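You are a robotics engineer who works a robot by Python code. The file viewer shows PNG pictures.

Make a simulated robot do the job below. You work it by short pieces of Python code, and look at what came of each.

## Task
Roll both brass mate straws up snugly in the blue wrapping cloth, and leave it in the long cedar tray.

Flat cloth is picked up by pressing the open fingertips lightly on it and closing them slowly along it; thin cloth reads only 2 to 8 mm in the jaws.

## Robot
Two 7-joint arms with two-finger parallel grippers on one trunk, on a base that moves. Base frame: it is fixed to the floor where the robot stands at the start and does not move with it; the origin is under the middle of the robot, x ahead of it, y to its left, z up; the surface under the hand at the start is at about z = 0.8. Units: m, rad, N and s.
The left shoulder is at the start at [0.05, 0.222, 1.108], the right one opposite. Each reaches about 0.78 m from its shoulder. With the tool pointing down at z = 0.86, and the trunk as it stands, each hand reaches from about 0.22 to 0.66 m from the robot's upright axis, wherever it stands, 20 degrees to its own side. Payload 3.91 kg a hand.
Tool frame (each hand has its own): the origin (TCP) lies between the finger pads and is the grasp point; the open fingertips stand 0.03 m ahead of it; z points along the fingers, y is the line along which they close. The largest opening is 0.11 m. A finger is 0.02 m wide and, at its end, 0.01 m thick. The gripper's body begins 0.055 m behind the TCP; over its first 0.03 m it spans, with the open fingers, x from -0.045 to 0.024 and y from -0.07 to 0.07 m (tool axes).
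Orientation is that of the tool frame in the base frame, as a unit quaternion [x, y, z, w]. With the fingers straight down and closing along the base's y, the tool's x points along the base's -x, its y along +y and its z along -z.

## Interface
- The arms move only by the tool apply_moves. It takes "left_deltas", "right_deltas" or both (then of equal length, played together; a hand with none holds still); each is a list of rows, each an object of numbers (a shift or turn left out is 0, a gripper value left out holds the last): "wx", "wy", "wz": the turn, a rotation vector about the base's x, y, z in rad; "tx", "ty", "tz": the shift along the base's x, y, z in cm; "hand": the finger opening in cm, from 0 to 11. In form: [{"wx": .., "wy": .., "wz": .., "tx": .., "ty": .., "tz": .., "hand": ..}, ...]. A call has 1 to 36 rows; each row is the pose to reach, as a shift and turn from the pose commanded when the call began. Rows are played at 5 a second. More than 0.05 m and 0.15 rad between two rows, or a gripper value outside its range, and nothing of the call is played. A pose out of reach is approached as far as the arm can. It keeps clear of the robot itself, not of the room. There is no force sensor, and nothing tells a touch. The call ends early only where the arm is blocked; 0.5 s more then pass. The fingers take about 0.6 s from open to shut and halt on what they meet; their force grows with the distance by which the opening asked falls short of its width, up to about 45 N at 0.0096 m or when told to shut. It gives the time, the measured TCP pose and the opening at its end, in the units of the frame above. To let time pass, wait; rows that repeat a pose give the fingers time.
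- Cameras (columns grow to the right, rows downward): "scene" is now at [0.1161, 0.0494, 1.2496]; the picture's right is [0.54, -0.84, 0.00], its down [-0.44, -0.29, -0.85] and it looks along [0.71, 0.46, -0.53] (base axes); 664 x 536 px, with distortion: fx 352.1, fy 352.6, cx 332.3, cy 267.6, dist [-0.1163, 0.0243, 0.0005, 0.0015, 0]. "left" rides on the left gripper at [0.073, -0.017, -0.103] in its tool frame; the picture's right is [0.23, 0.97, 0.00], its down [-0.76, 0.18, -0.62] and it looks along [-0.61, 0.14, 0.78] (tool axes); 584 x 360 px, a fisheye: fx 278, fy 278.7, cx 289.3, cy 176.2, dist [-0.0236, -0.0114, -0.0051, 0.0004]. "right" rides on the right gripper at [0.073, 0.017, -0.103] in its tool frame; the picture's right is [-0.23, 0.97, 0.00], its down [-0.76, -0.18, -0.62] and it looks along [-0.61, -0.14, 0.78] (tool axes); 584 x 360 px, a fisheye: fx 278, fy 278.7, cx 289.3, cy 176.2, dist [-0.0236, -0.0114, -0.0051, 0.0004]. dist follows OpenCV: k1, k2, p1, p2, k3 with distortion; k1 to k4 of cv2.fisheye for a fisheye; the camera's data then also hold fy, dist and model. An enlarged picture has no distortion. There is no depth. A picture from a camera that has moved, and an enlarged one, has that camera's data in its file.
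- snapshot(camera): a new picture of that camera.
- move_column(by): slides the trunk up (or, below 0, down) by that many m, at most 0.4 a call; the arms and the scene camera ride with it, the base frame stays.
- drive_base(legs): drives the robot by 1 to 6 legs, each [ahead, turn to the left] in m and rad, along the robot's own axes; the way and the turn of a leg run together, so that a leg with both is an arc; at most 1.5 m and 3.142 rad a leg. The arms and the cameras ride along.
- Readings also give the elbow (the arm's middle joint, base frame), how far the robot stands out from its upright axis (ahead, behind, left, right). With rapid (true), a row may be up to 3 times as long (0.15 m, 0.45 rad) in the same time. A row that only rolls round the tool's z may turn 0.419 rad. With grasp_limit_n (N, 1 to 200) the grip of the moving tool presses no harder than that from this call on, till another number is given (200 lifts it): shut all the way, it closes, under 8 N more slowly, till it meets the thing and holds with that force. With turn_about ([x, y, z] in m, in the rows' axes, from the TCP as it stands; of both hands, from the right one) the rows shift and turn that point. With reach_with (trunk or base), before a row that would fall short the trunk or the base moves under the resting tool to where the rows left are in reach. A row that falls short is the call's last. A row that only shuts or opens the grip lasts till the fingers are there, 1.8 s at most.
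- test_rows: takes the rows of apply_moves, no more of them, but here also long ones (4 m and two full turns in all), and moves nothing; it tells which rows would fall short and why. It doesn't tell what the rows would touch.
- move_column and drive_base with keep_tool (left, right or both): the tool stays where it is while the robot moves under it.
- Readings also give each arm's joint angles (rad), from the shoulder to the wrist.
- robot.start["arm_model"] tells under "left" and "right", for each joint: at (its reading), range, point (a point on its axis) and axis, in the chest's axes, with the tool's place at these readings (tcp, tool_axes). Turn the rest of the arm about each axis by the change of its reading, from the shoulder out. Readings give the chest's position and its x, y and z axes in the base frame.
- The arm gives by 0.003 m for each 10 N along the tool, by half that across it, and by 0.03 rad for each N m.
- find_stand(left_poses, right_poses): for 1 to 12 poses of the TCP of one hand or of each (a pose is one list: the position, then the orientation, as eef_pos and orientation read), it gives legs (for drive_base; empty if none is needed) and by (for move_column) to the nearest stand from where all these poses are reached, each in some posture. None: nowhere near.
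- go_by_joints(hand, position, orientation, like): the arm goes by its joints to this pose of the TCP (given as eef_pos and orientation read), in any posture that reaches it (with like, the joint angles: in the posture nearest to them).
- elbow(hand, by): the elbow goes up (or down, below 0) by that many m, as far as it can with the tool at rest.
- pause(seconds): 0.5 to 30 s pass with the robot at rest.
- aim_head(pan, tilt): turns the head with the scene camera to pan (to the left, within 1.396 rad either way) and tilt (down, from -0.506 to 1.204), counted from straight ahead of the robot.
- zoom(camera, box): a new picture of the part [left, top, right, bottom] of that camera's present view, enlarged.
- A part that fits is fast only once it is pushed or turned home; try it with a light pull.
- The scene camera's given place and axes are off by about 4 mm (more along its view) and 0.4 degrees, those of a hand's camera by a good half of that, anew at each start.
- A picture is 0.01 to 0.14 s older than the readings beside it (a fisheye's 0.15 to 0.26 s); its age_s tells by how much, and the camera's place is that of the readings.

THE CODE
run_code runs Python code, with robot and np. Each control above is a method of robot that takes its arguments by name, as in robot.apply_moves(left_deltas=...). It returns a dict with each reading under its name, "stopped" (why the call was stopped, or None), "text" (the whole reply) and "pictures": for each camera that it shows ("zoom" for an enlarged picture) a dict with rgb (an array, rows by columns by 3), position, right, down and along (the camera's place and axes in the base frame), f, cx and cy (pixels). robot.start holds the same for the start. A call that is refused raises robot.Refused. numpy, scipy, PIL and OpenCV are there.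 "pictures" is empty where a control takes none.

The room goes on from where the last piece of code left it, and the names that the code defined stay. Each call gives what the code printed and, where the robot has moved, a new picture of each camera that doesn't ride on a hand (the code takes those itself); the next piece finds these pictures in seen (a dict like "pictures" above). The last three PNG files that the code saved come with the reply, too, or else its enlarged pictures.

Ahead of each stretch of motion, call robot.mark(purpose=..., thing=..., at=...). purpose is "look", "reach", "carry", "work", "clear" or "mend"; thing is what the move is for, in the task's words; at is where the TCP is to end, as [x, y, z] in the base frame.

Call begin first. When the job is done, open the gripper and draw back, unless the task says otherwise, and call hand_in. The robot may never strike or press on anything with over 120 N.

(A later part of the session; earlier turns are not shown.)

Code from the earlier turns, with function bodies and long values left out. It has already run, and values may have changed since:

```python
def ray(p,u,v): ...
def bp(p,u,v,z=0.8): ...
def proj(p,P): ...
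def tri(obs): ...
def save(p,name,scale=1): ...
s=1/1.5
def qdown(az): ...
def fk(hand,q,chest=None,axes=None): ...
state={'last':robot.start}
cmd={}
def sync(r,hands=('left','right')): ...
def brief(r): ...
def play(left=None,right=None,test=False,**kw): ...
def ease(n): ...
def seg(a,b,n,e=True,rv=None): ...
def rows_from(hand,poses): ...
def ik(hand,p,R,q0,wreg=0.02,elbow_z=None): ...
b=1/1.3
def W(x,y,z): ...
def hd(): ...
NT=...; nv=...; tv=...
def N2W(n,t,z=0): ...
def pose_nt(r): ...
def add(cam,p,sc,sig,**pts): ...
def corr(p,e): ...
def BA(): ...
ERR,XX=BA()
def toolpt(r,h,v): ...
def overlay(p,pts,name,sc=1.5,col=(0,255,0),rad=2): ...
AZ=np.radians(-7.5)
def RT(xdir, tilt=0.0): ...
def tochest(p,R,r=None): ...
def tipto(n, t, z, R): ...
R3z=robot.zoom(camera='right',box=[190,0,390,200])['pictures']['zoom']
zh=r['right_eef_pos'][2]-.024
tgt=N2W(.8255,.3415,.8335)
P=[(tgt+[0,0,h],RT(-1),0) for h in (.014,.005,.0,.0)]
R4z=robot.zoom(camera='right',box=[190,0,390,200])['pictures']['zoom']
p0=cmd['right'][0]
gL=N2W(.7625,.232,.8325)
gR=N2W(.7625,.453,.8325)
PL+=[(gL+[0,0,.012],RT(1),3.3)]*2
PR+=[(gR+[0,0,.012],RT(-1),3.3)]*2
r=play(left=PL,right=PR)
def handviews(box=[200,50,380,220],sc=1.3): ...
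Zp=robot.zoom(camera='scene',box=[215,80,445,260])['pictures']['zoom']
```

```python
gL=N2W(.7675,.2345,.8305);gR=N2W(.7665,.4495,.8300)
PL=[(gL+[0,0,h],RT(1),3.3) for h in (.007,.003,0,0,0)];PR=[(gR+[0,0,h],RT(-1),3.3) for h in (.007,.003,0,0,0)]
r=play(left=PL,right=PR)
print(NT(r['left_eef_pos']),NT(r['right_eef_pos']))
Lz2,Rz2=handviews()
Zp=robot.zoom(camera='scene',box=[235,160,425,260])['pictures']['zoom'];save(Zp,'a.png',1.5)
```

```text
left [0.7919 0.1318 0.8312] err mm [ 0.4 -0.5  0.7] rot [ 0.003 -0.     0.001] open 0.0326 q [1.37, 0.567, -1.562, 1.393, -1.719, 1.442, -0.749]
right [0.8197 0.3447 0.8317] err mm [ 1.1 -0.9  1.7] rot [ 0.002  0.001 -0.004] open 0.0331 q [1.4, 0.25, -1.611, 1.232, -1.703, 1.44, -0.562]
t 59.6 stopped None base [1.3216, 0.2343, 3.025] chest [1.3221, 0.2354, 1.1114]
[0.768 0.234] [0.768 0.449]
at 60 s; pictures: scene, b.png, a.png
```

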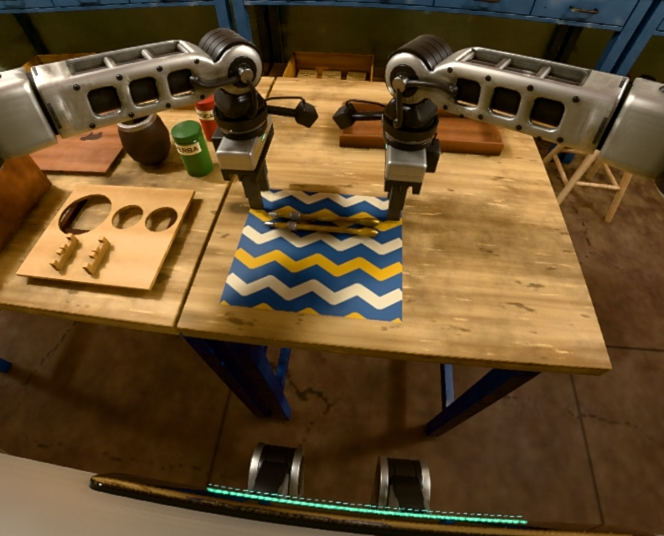

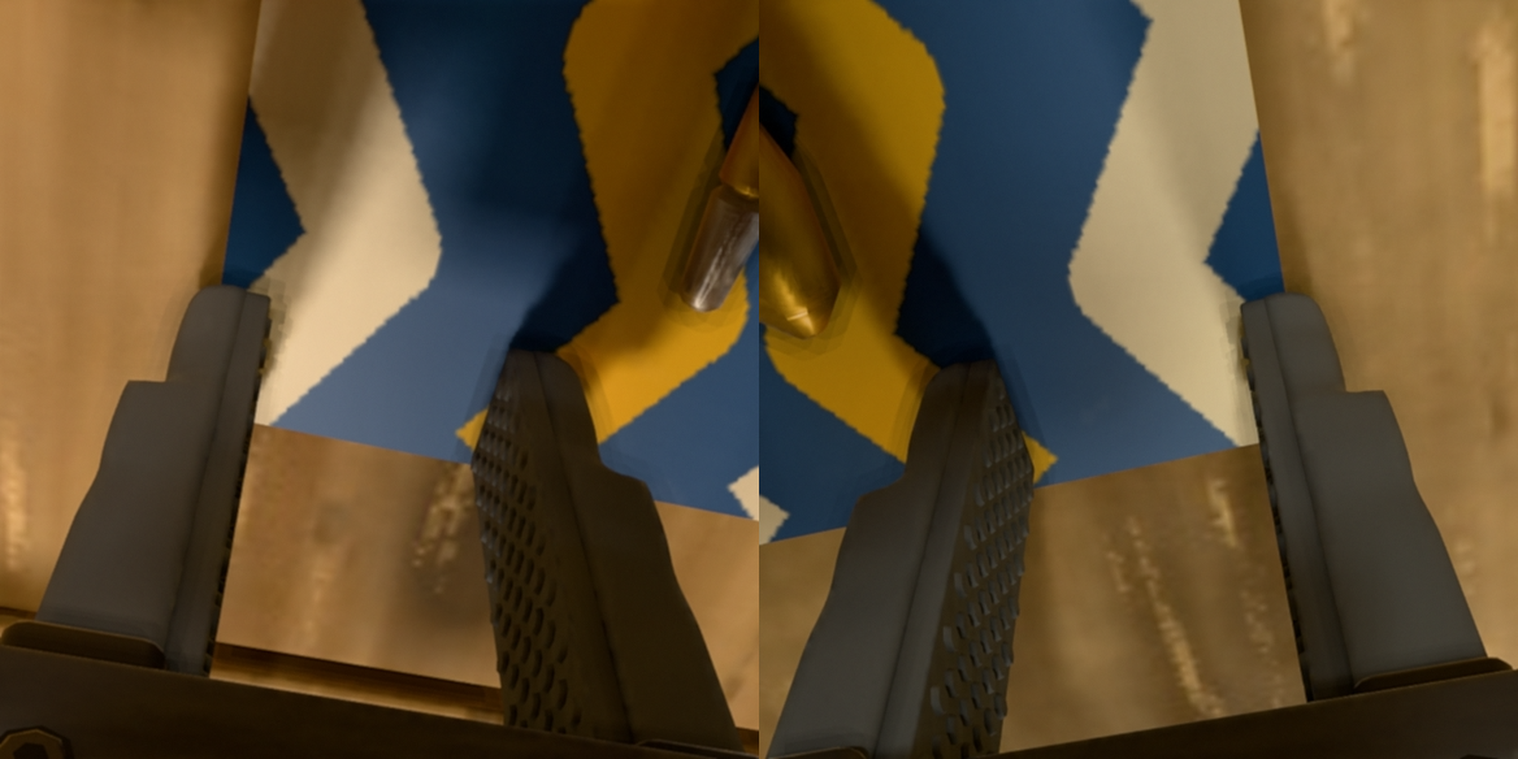

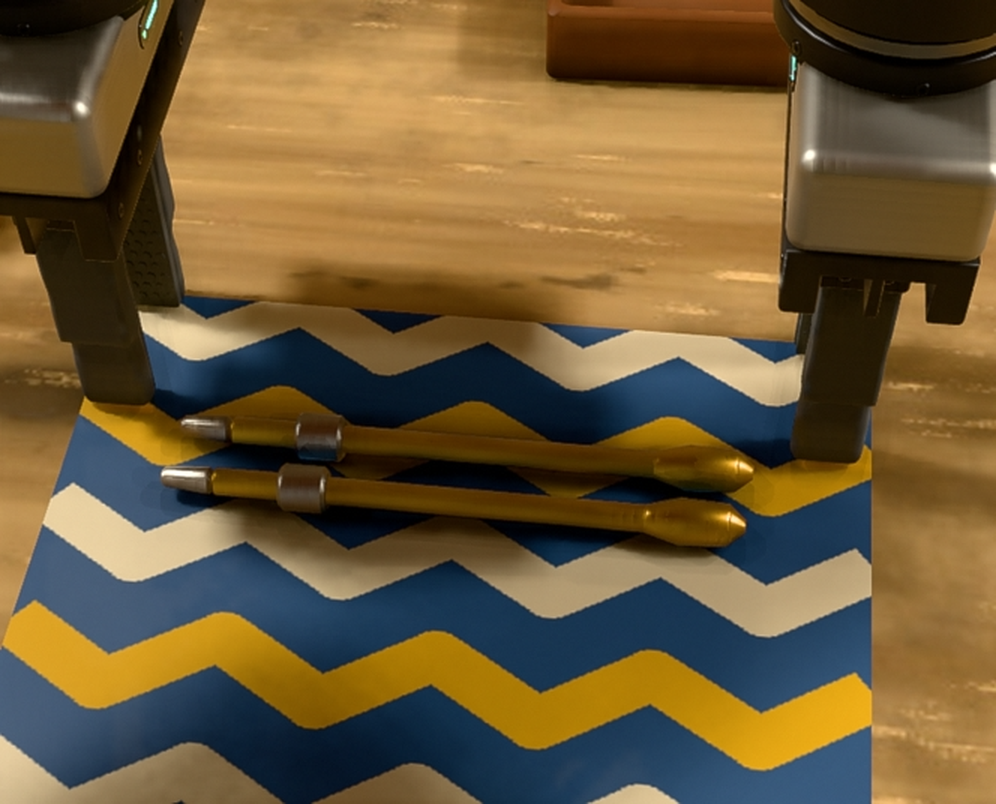

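```python
robot.mark(purpose='work',thing='blue wrapping cloth',at=list(gR+nv*.012))
gL2=gL+[0,0,-.0012];gR2=gR+[0,0,-.0014]
ops=[3.3,2.9,2.5,2.1,1.7,1.3,0.9,0.5,0.0,0.0]
sh=[min(.0115,(3.3-o)*.01*.42) for o in ops]
PL=[(gL2+nv*d,RT(1),o) for o,d in zip(ops,sh)];PR=[(gR2+nv*d,RT(-1),o) for o,d in zip(ops,sh)]
r=play(left=PL,right=PR,grasp_limit_n=25)
print(NT(r['left_eef_pos']),NT(r['right_eef_pos']))
Lz3,Rz3=handviews()
Zp=robot.zoom(camera='scene',box=[235,160,425,260])['pictures']['zoom'];save(Zp,'a.png',1.5)
```

```text
left [0.8023 0.1313 0.8311] err mm [-0.6  0.5  1.8] rot [ 0.006 -0.     0.001] open 0.0016 q [1.367, 0.593, -1.562, 1.45, -1.723, 1.442, -0.714]
right [0.8298 0.3426 0.8306] err mm [-0.2 -1.5  2. ] rot [0.    0.003 0.001] open 0.002 q [1.398, 0.274, -1.614, 1.299, -1.71, 1.438, -0.522]
t 62.8 stopped None base [1.3216, 0.2343, 3.025] chest [1.3224, 0.2354, 1.1114]
[0.778 0.235] [0.778 0.448]
at 63 s; pictures: scene, b.png, a.png
```

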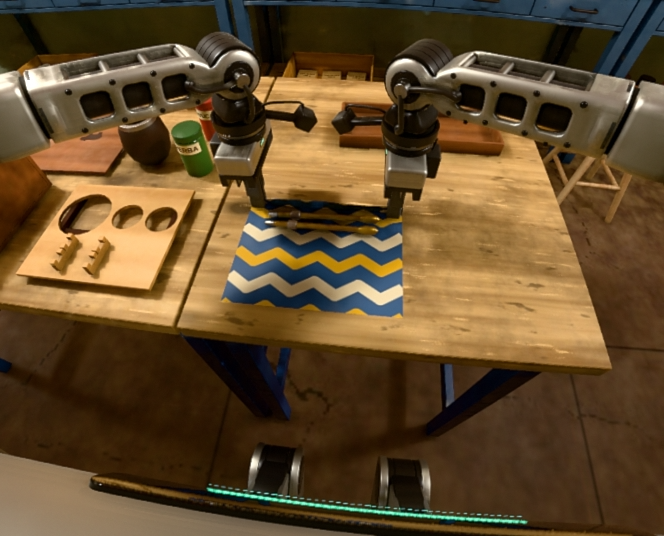

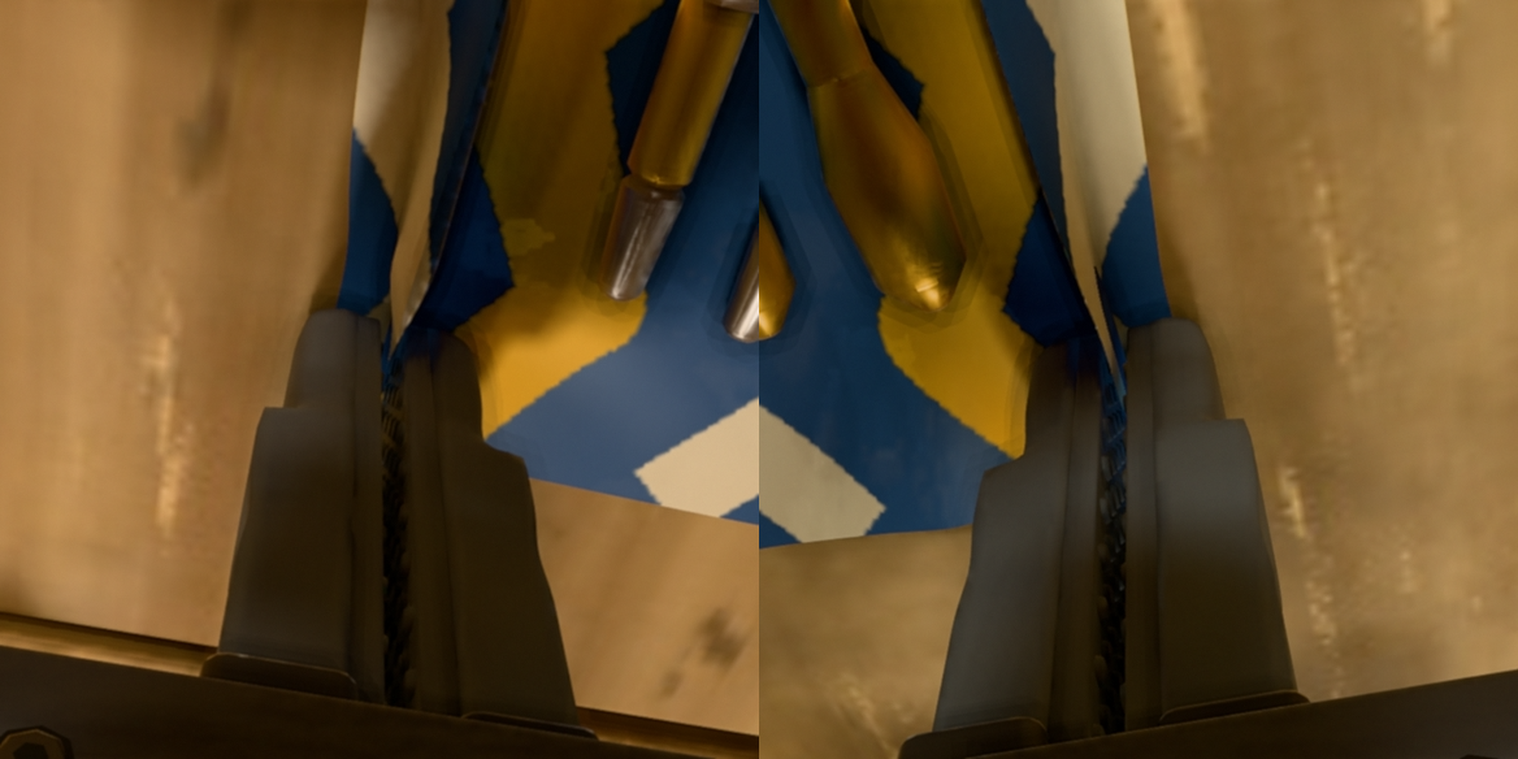

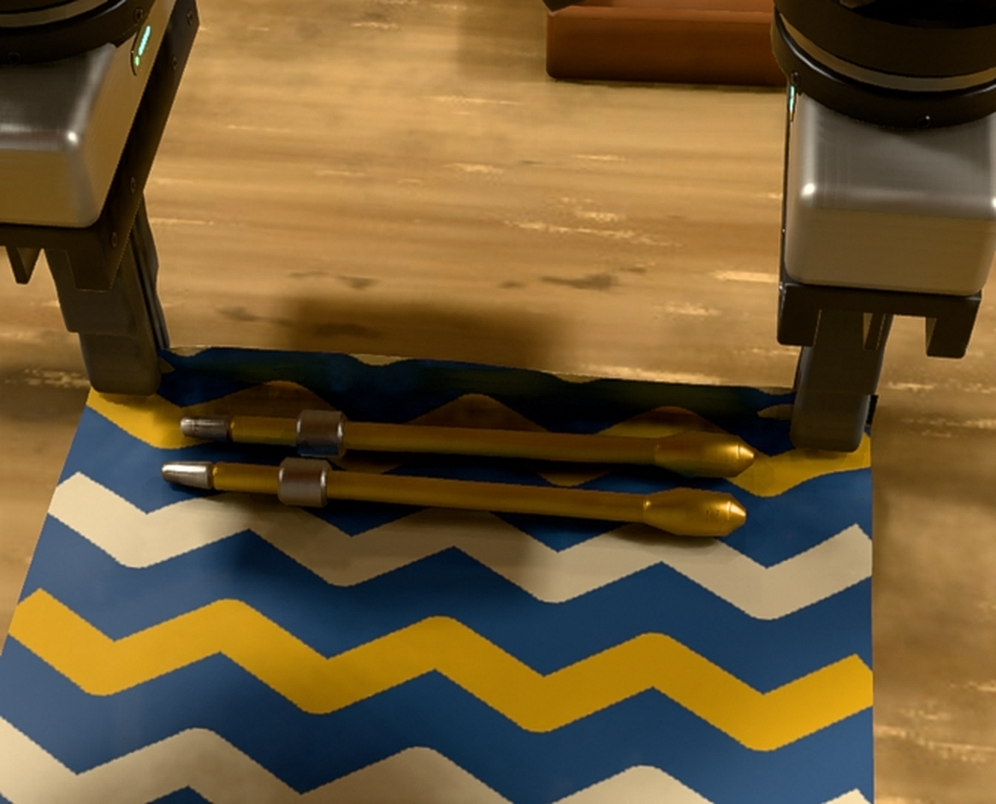

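```python
tL,tR=.2345,.4495
def both(path,tL,tR,dzR=-.0005):
    PL=[(tipto(n,tL,z,RT(1,ti)),RT(1,ti),o) for n,z,ti,o in path]
    PR=[(tipto(n,tR,z+dzR,RT(-1,ti)),RT(-1,ti),o) for n,z,ti,o in path]
    return PL,PR
robot.mark(purpose='work',thing='blue wrapping cloth, first turn over the straws',at=list(N2W(.85,tR,.85)))
path=[(.779,.804,0,0),(.781,.810,3,0),(.785,.816,7,0),(.791,.821,11,0),(.798,.8245,15,0),(.806,.826,19,0),(.814,.827,23,0),(.820,.827,26,0)]
PL,PR=both(path,tL,tR)
r=play(left=PL,right=PR)
def sceneview(box=[235,160,425,300],name='a.png'):
    Z=robot.zoom(camera='scene',box=box)['pictures']['zoom'];save(Z,name,1.5);return corr(Z,ERR['scene'])
def wideviews(name='c.png'):
    Lw=robot.zoom(camera='left',box=[0,0,584,360])['pictures']['zoom'];Rw=robot.zoom(camera='right',box=[0,0,584,360])['pictures']['zoom']
    save(np.concatenate([Lw['rgb'][:340,120:464],Rw['rgb'][:340,120:464]],1),name,2.2);return Lw,Rw
Lz4,Rz4=handviews([180,0,400,220]);Zp=sceneview();wideviews();
```

```text
left [0.8568 0.1228 0.8536] err mm [ 0.2 -0.9 -0.4] rot [ 0.003 -0.004  0.002] open 0.0016 q [1.36, 0.855, -1.641, 2.084, -2.244, 1.307, -0.244]
right [0.8837 0.3366 0.8522] err mm [-1.  -0.3 -1.3] rot [ 0.005 -0.005  0.002] open 0.002 q [1.466, 0.426, -1.752, 1.915, -2.196, 1.396, 0.035]
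t 64.9 stopped None base [1.3216, 0.2343, 3.025] chest [1.3218, 0.2355, 1.1108]
at 65 s; pictures: scene, b.png, a.png, c.png
```

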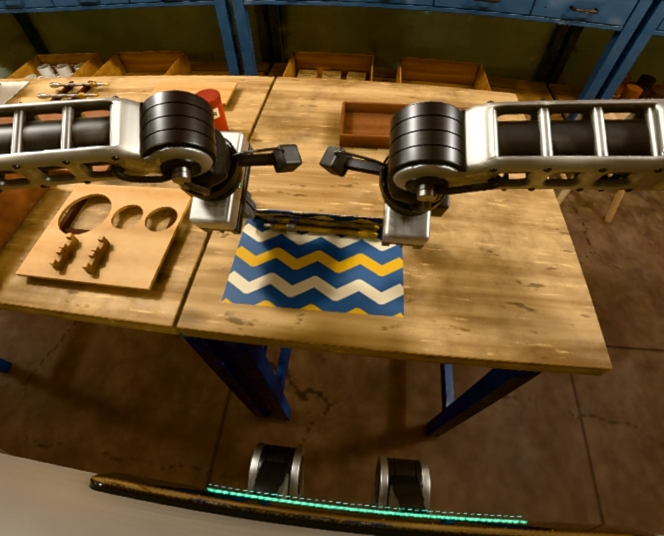

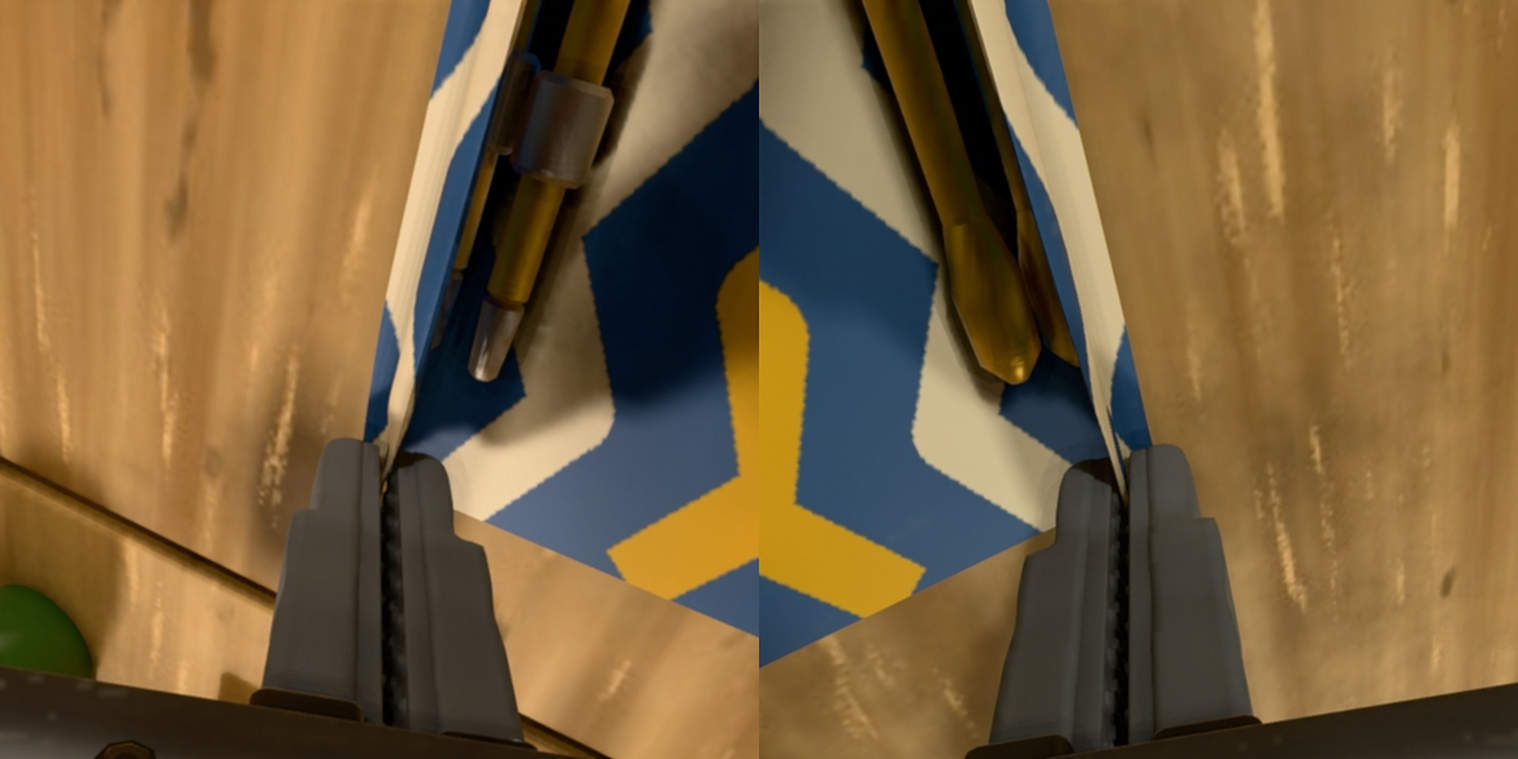

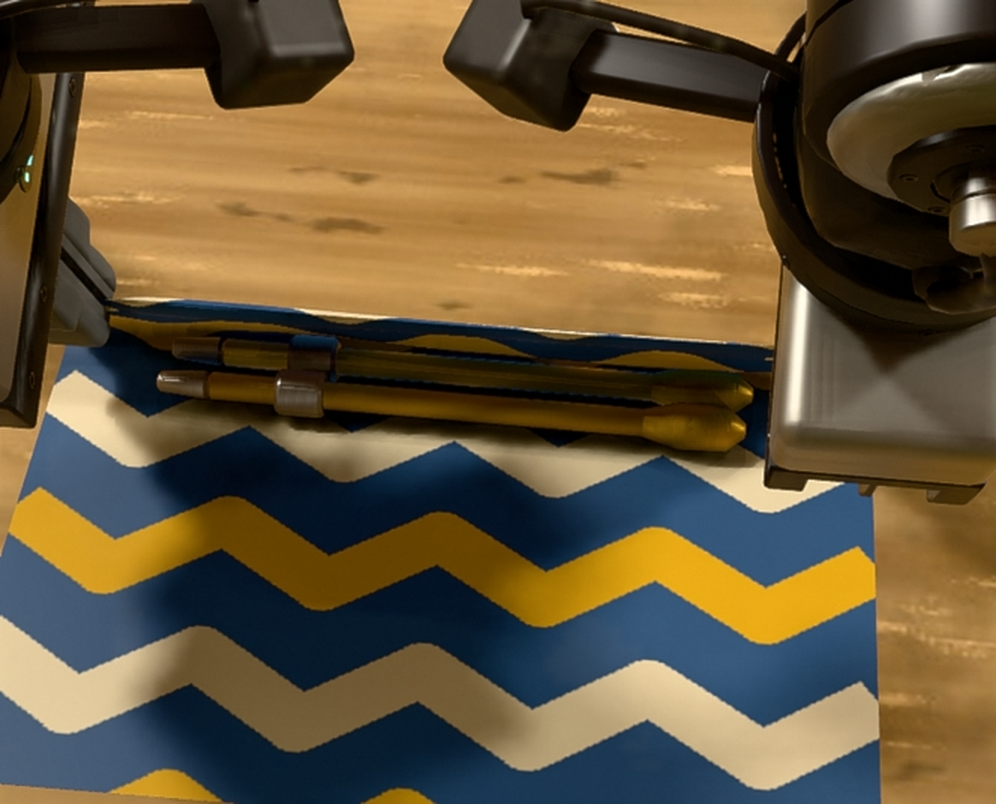

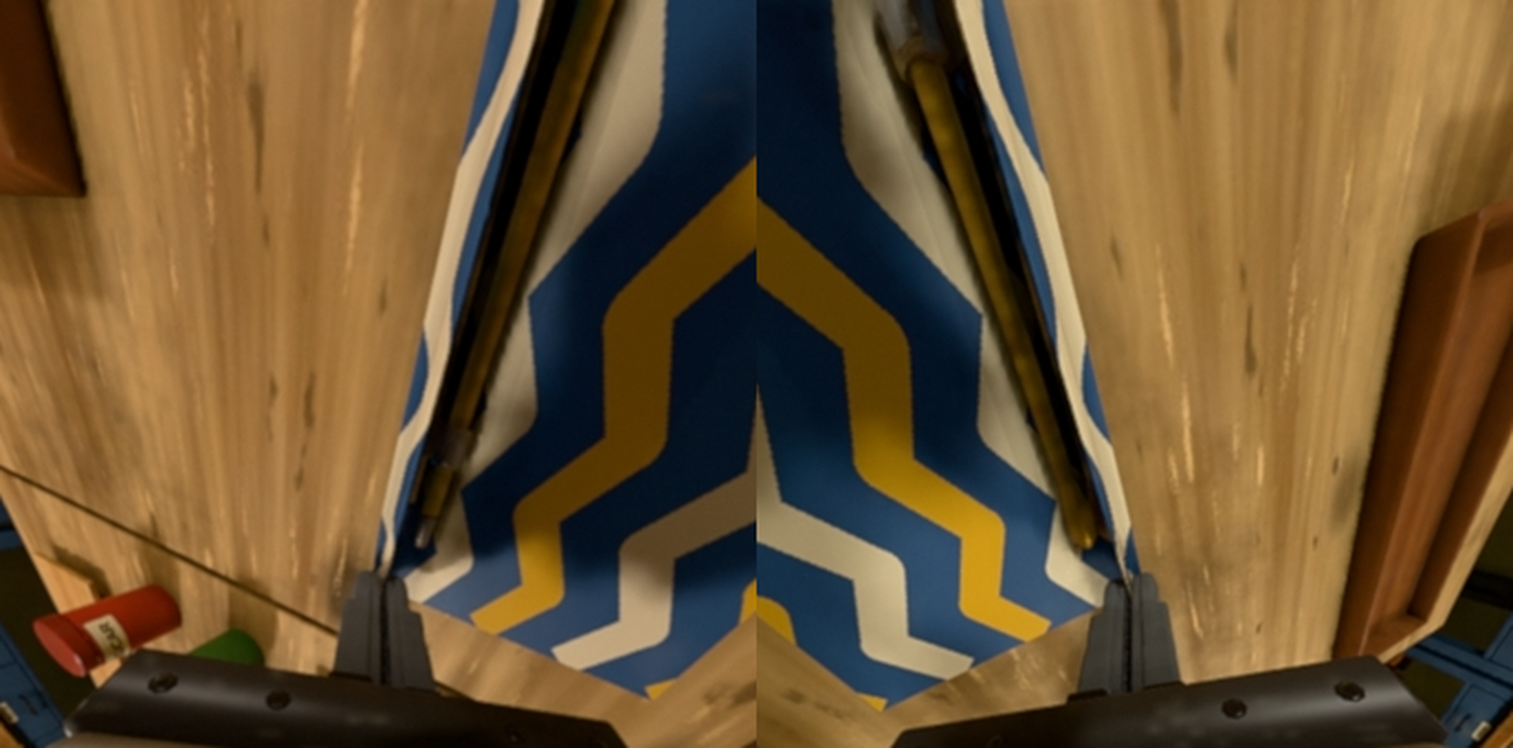

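```python
print('near bowl',NT(bp(Zp,712*s,430*s,.8085)),'near collar',NT(bp(Zp,299*s,394*s,.808)),'far bowl',NT(bp(Zp,745*s,394*s,.8085)),'far tip',NT(bp(Zp,176*s,347*s,.808)))
W_=759
print('L collar',NT(bp(Lz4,562*b,130*b,.808)),'L tip',NT(bp(Lz4,484*b,375*b,.808)),'R bowl',NT(bp(Rz4,(1018-W_)*b,378*b,.8085)),NT(bp(Rz4,(966-W_)*b,225*b,.8085)))
Sx=corr(seen['scene'],ERR['scene'])
print('near edge',NT(bp(Sx,222.5,300,.802)),NT(bp(Sx,404.5,317,.802)))
Zq=sceneview([260,195,340,255])
```

```text
near bowl [0.826 0.415] near collar [0.826 0.294] far bowl [0.811 0.424] far tip [0.812 0.255]
L collar [0.828 0.3  ] L tip [0.828 0.259] R bowl [0.83  0.422] [0.83  0.395]
near edge [0.955 0.223] [0.953 0.465]
at 65 s; pictures: a.png
```

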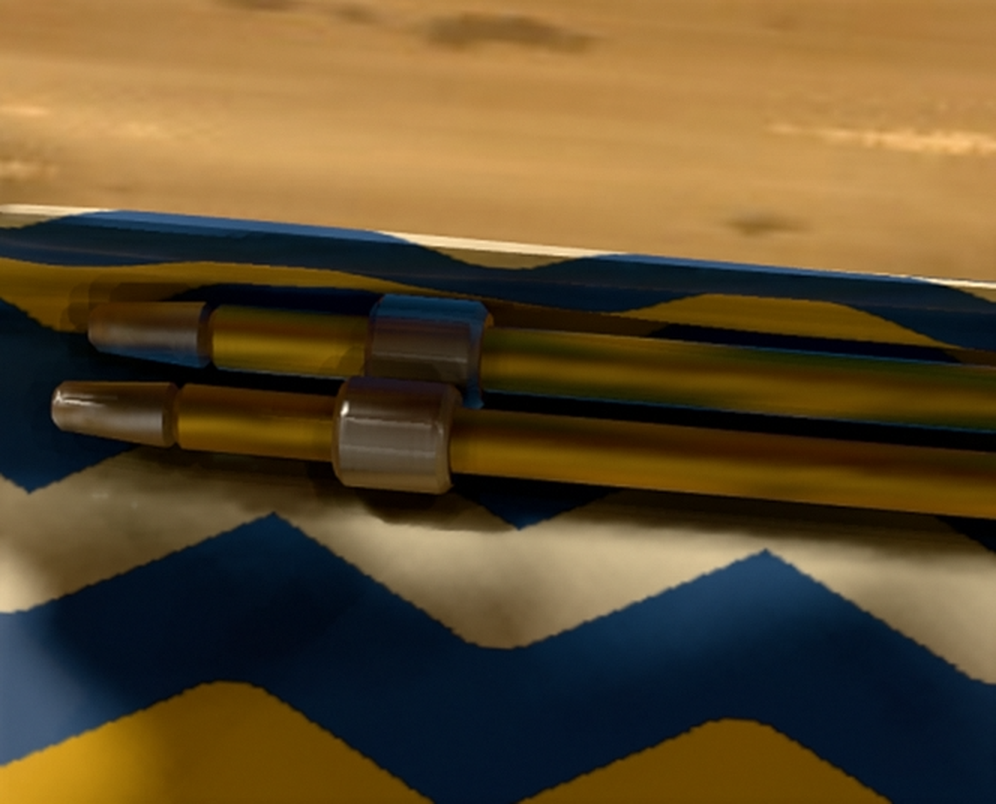

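```python
path=[(.823,.826,31,0),(.825,.8245,36,0),(.827,.823,41,0),(.8285,.8215,45,0),(.829,.821,45,0.7),(.829,.821,45,1.2)]
PL,PR=both(path,tL,tR)
play(left=PL,right=PR,test=True)
p2=path+[(.84,.822,45,1.4),(.85,.825,44,1.6),(.862,.83,40,2.0)]
play(*both(p2,tL,tR),test=True)
```

```text
every row is in reach
every row is in reach
at 65 s; pictures: scene
```

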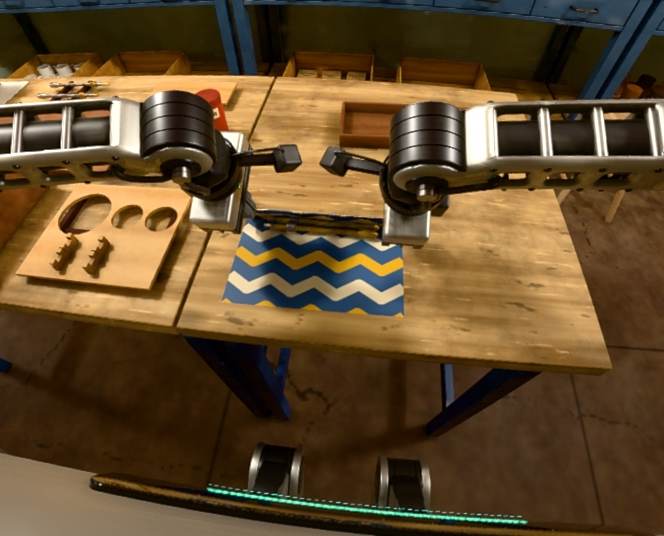

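```python
r=play(left=PL,right=PR)
Lz5,Rz5=handviews([180,0,400,220]);Zp=sceneview();wideviews();
```

```text
left [0.8742 0.122  0.8415] err mm [ 0.7  0.5 -0.7] rot [ 0.    -0.    -0.001] open 0.0121 q [1.208, 0.909, -1.728, 2.265, -2.836, 1.319, 0.019]
right [0.9011 0.3333 0.8413] err mm [-0.5 -1.4 -0.4] rot [ 0.002  0.002 -0.   ] open 0.0115 q [1.4, 0.401, -1.906, 2.086, -2.684, 1.524, 0.321]
t 67.3 stopped None base [1.3216, 0.2343, 3.025] chest [1.3216, 0.236, 1.1115]
at 67 s; pictures: scene, b.png, a.png, c.png
```

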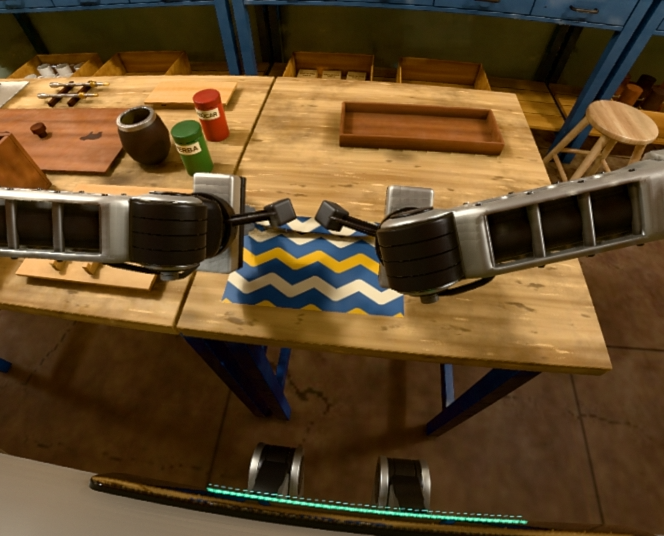

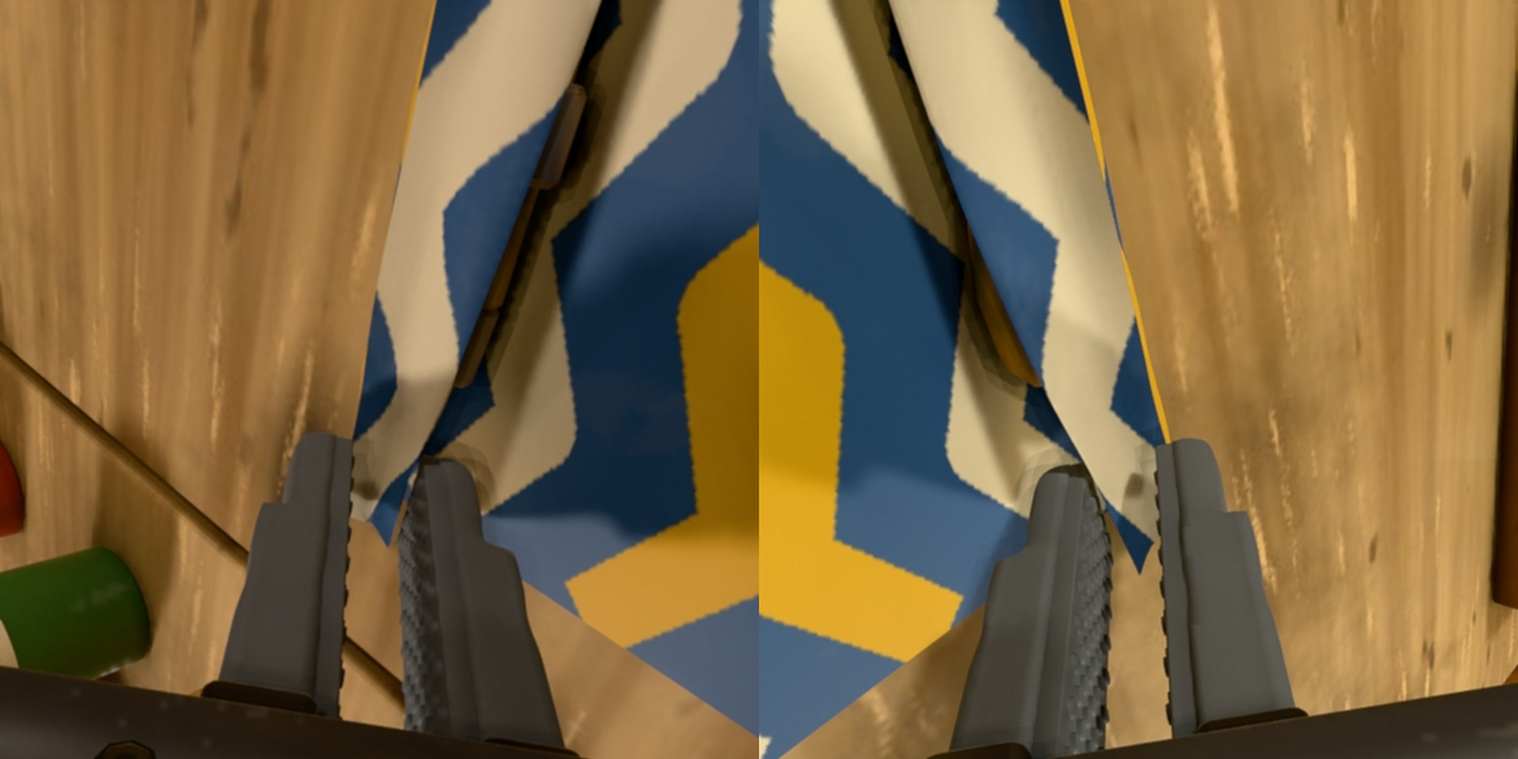

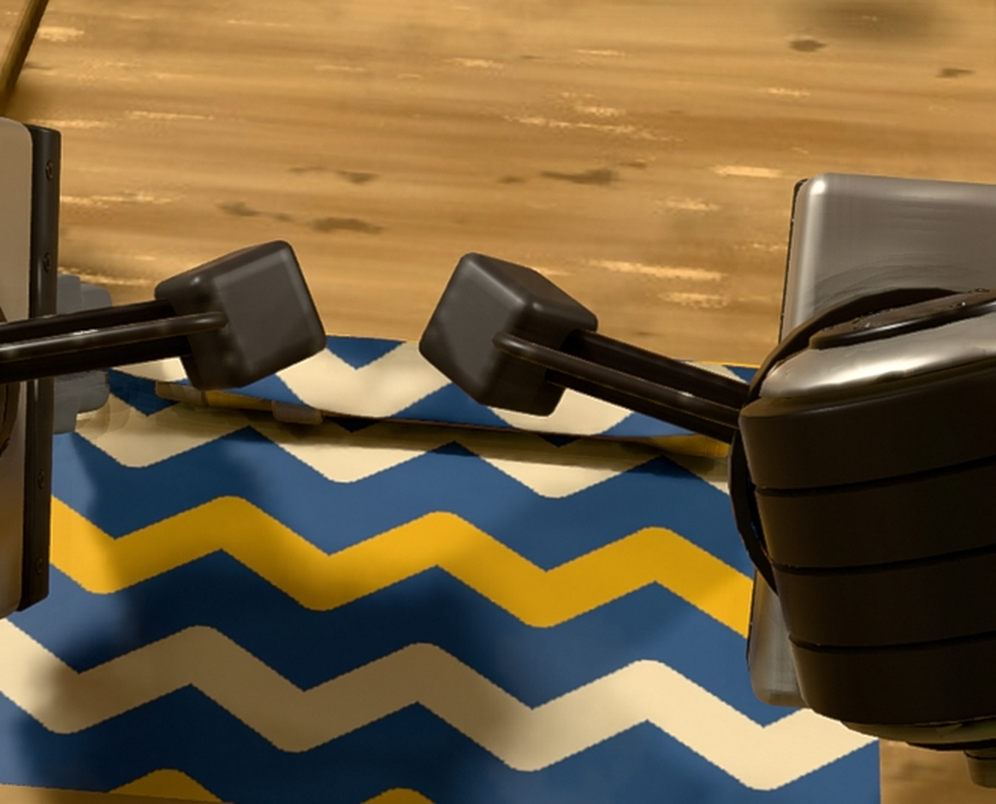

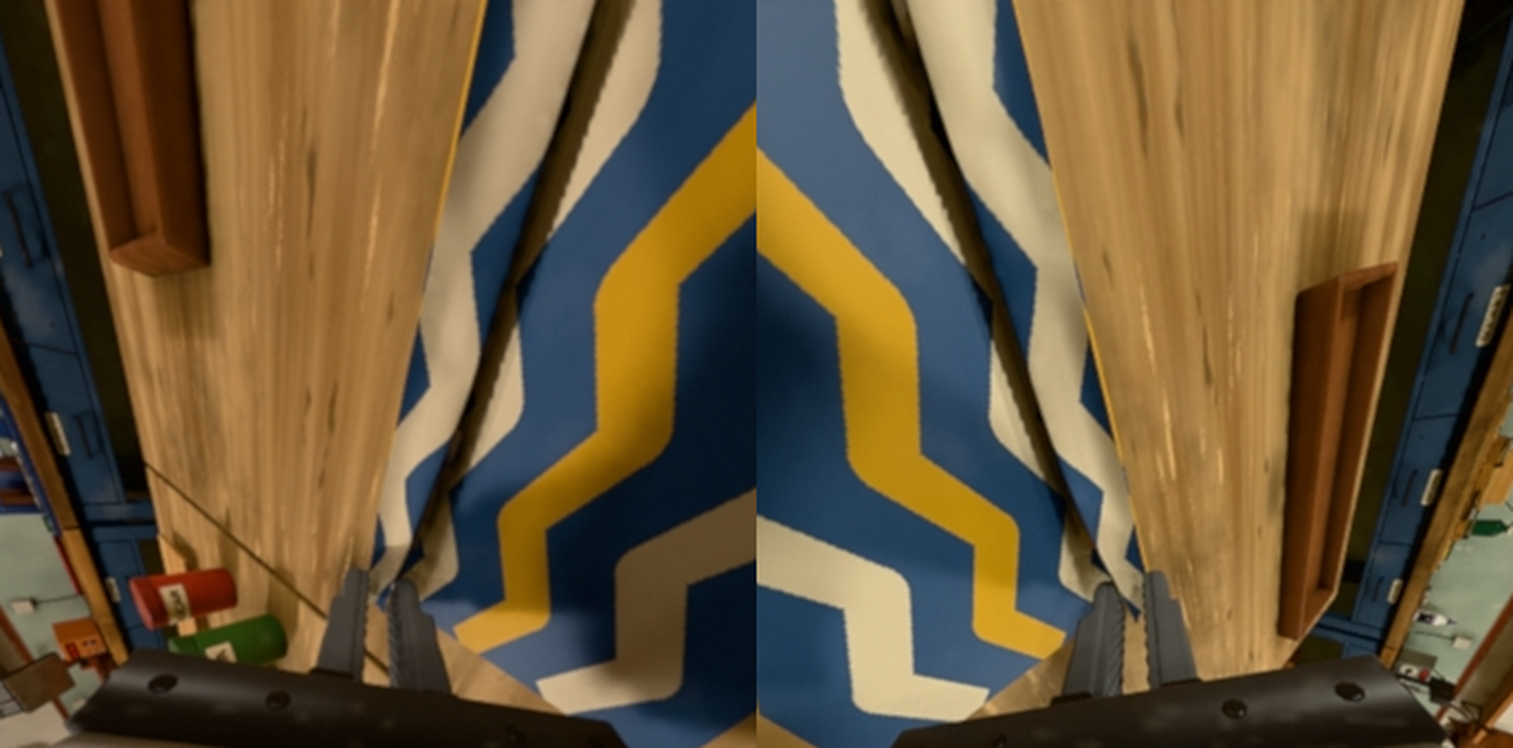

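```python
def bpt(p,u,v,t):
    r_=ray(p,u,v);o=np.array(p['position']);X=o+r_*(t-o@tv)/(r_@tv);return np.round([X@nv,X[2]],4)
print('flat side L',NT(bp(Lz5,566*b,612*b,.8015)),NT(bp(Lz5,759*b,740*b,.8015)),'R',NT(bp(Rz5,(950-W_)*b,630*b,.8015)),NT(bp(Rz5,(790-W_)*b,752*b,.8015)))
for t in (.221,.223,.225): print('L',t,'apex',bpt(Lz5,388*b,547*b,t),'free',bpt(Lz5,352*b,518*b,t))
for t in (.466,.464,.462): print('R',t,'apex',bpt(Rz5,(1141-W_)*b,574*b,t),'free',bpt(Rz5,(1157-W_)*b,536*b,t))
Lq=robot.zoom(camera='left',box=[255,110,325,180])['pictures']['zoom'];Rq=robot.zoom(camera='right',box=[255,110,325,180])['pictures']['zoom']
save(np.concatenate([Lq['rgb'],Rq['rgb']],1),'a.png',1.3)
Lt=robot.zoom(camera='left',box=[240,0,380,100])['pictures']['zoom'];Rt=robot.zoom(camera='right',box=[200,0,340,100])['pictures']['zoom']
save(np.concatenate([Lt['rgb'],Rt['rgb']],1),'b.png',1.3)
Lw,Rw_=robot.zoom(camera='left',box=[0,0,584,360])['pictures']['zoom'],robot.zoom(camera='right',box=[0,0,584,360])['pictures']['zoom']
save(np.concatenate([Lw['rgb'][:200,250:450],Rw_['rgb'][:200,134:334]],1),'c.png',3.8)
```

```text
flat side L [0.869 0.225] [0.911 0.226] R [0.867 0.461] [0.904 0.463]
L 0.221 apex [0.8317 0.8142] free [0.8196 0.8137]
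L 0.223 apex [0.8336 0.8169] free [0.8217 0.8163]
L 0.225 apex [0.8355 0.8195] free [0.8239 0.819 ]
R 0.466 apex [0.8304 0.8192] free [0.818  0.8122]
R 0.464 apex [0.8322 0.8216] free [0.82   0.8147]
R 0.462 apex [0.8339 0.8239] free [0.8221 0.8172]
at 67 s; pictures: a.png, b.png, c.png
```

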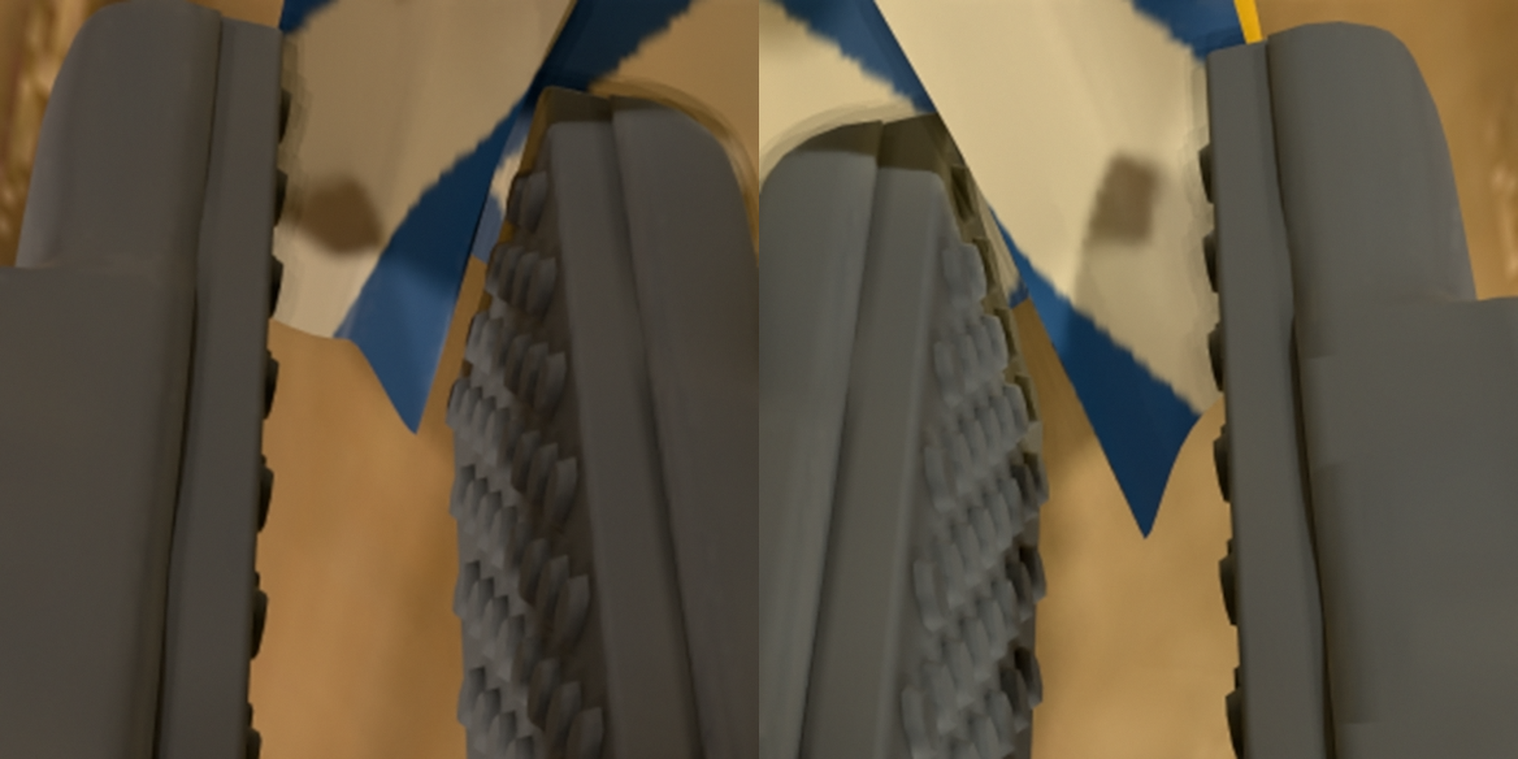

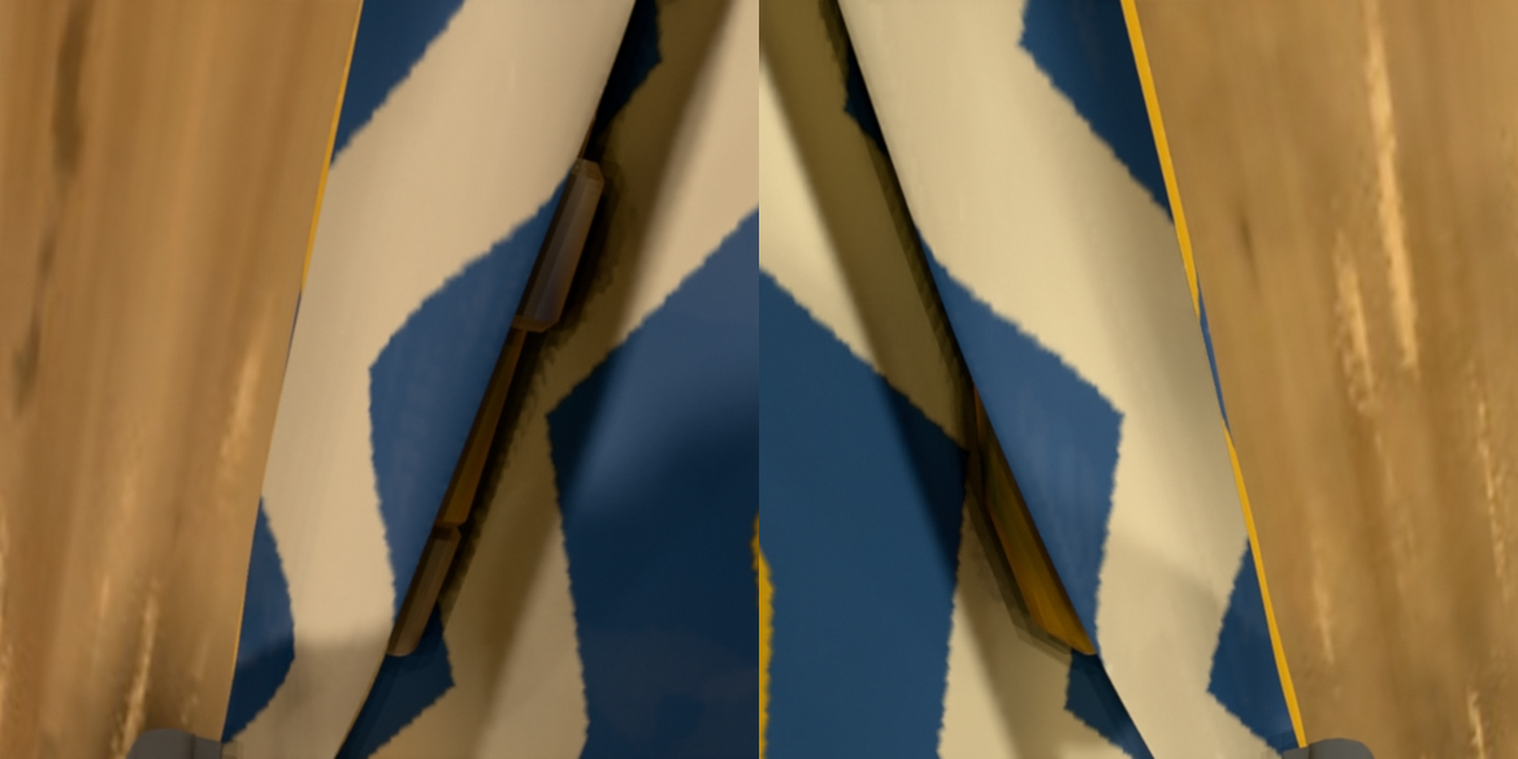

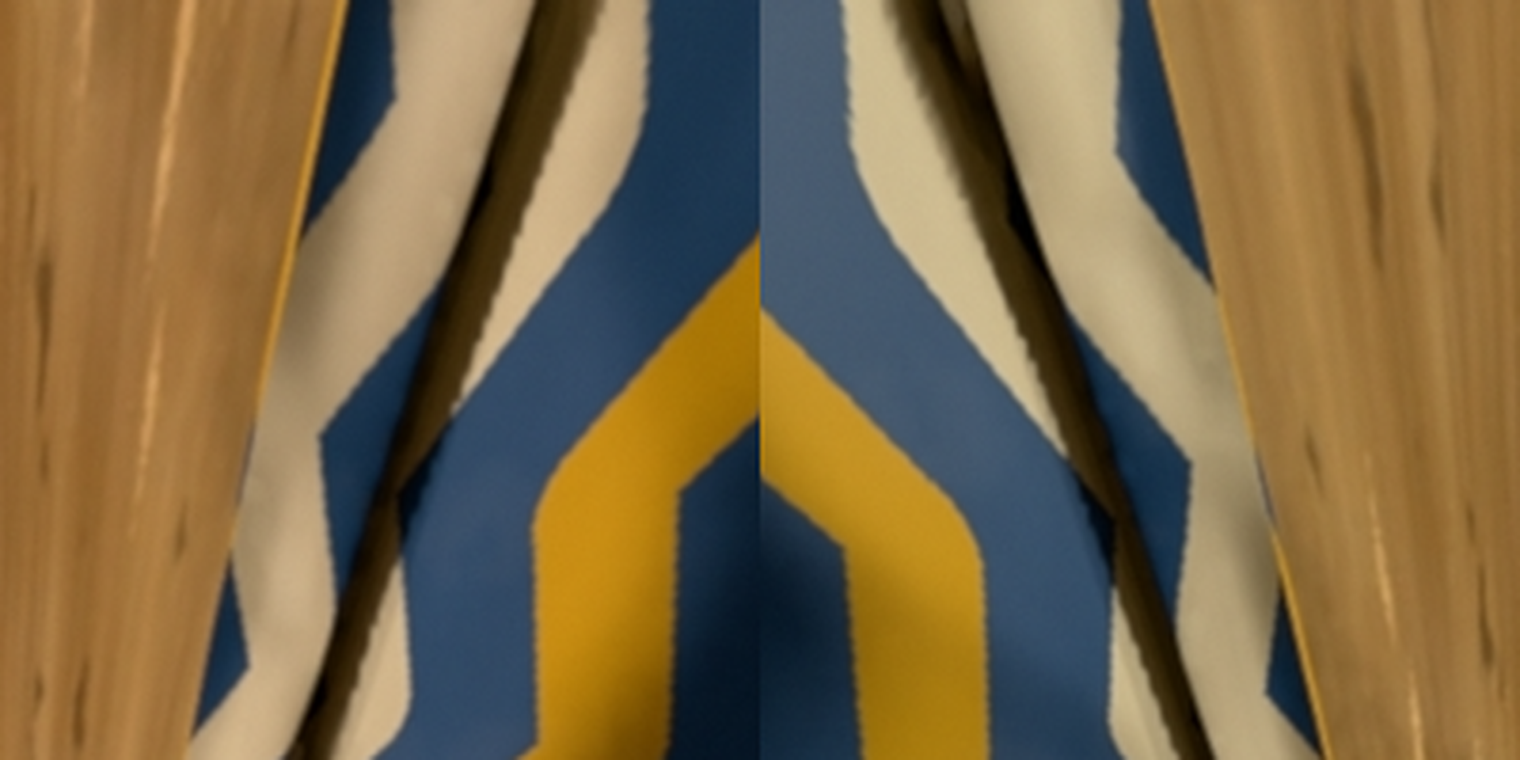

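```python
RP=qdown(AZ)   # camera towards the robot, fingers spread along the straws
robot.mark(purpose='clear',thing='blue wrapping cloth',at=list(N2W(.86,.45,.88)))
PL,PR=both([(.834,.825,45,1.3),(.843,.833,43,1.3),(.852,.845,38,1.3)],tL,tR)
r=play(left=PL,right=PR)
hov=N2W(.812,.3555,.875)
robot.mark(purpose='reach',thing='straws in the blue wrapping cloth',at=list(hov))
n_=15
PL=seg(cmd['left'],(N2W(.90,.11,.96),RT(1),3.0),9);PL+=[PL[-1]]*(n_-9)
PR=seg(cmd['right'],(hov,RP,10.7),n_)
ts=ease(n_);PR=[(p+[0,0,.022*np.sin(np.pi*t)],R,g_) for (p,R,g_),t in zip(PR,ts)]
print(max((PR[i+1][1]*PR[i][1].inv()).magnitude() for i in range(n_-1)))
print([round(float(min((p+R.apply([sx*.012,sy*(g_/200+.012),.03]))[2] for sx in(-1,1) for sy in (-1,1))),3) for p,R,g_ in PR])
play(left=PL,right=PR,test=True)
Zp=sceneview()
```

```text
left [0.8928 0.1183 0.867 ] err mm [-0.8 -0.6 -1.6] rot [ 0.004  0.005 -0.001] open 0.0131 q [1.292, 0.937, -1.663, 2.344, -2.585, 1.389, -0.049]
right [0.9216 0.3315 0.8669] err mm [-0.1 -0.5 -1.2] rot [-0.004 -0.003  0.002] open 0.0129 q [1.47, 0.424, -1.82, 2.157, -2.459, 1.545, 0.279]
t 68.5 stopped None base [1.3216, 0.2343, 3.025] chest [1.3213, 0.236, 1.1093]
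0.1396249812055962
[0.835, 0.837, 0.839, 0.842, 0.845, 0.848, 0.85, 0.851, 0.851, 0.851, 0.85, 0.848, 0.847, 0.846, 0.845]
every row is in reach
at 68 s; pictures: scene, a.png
```

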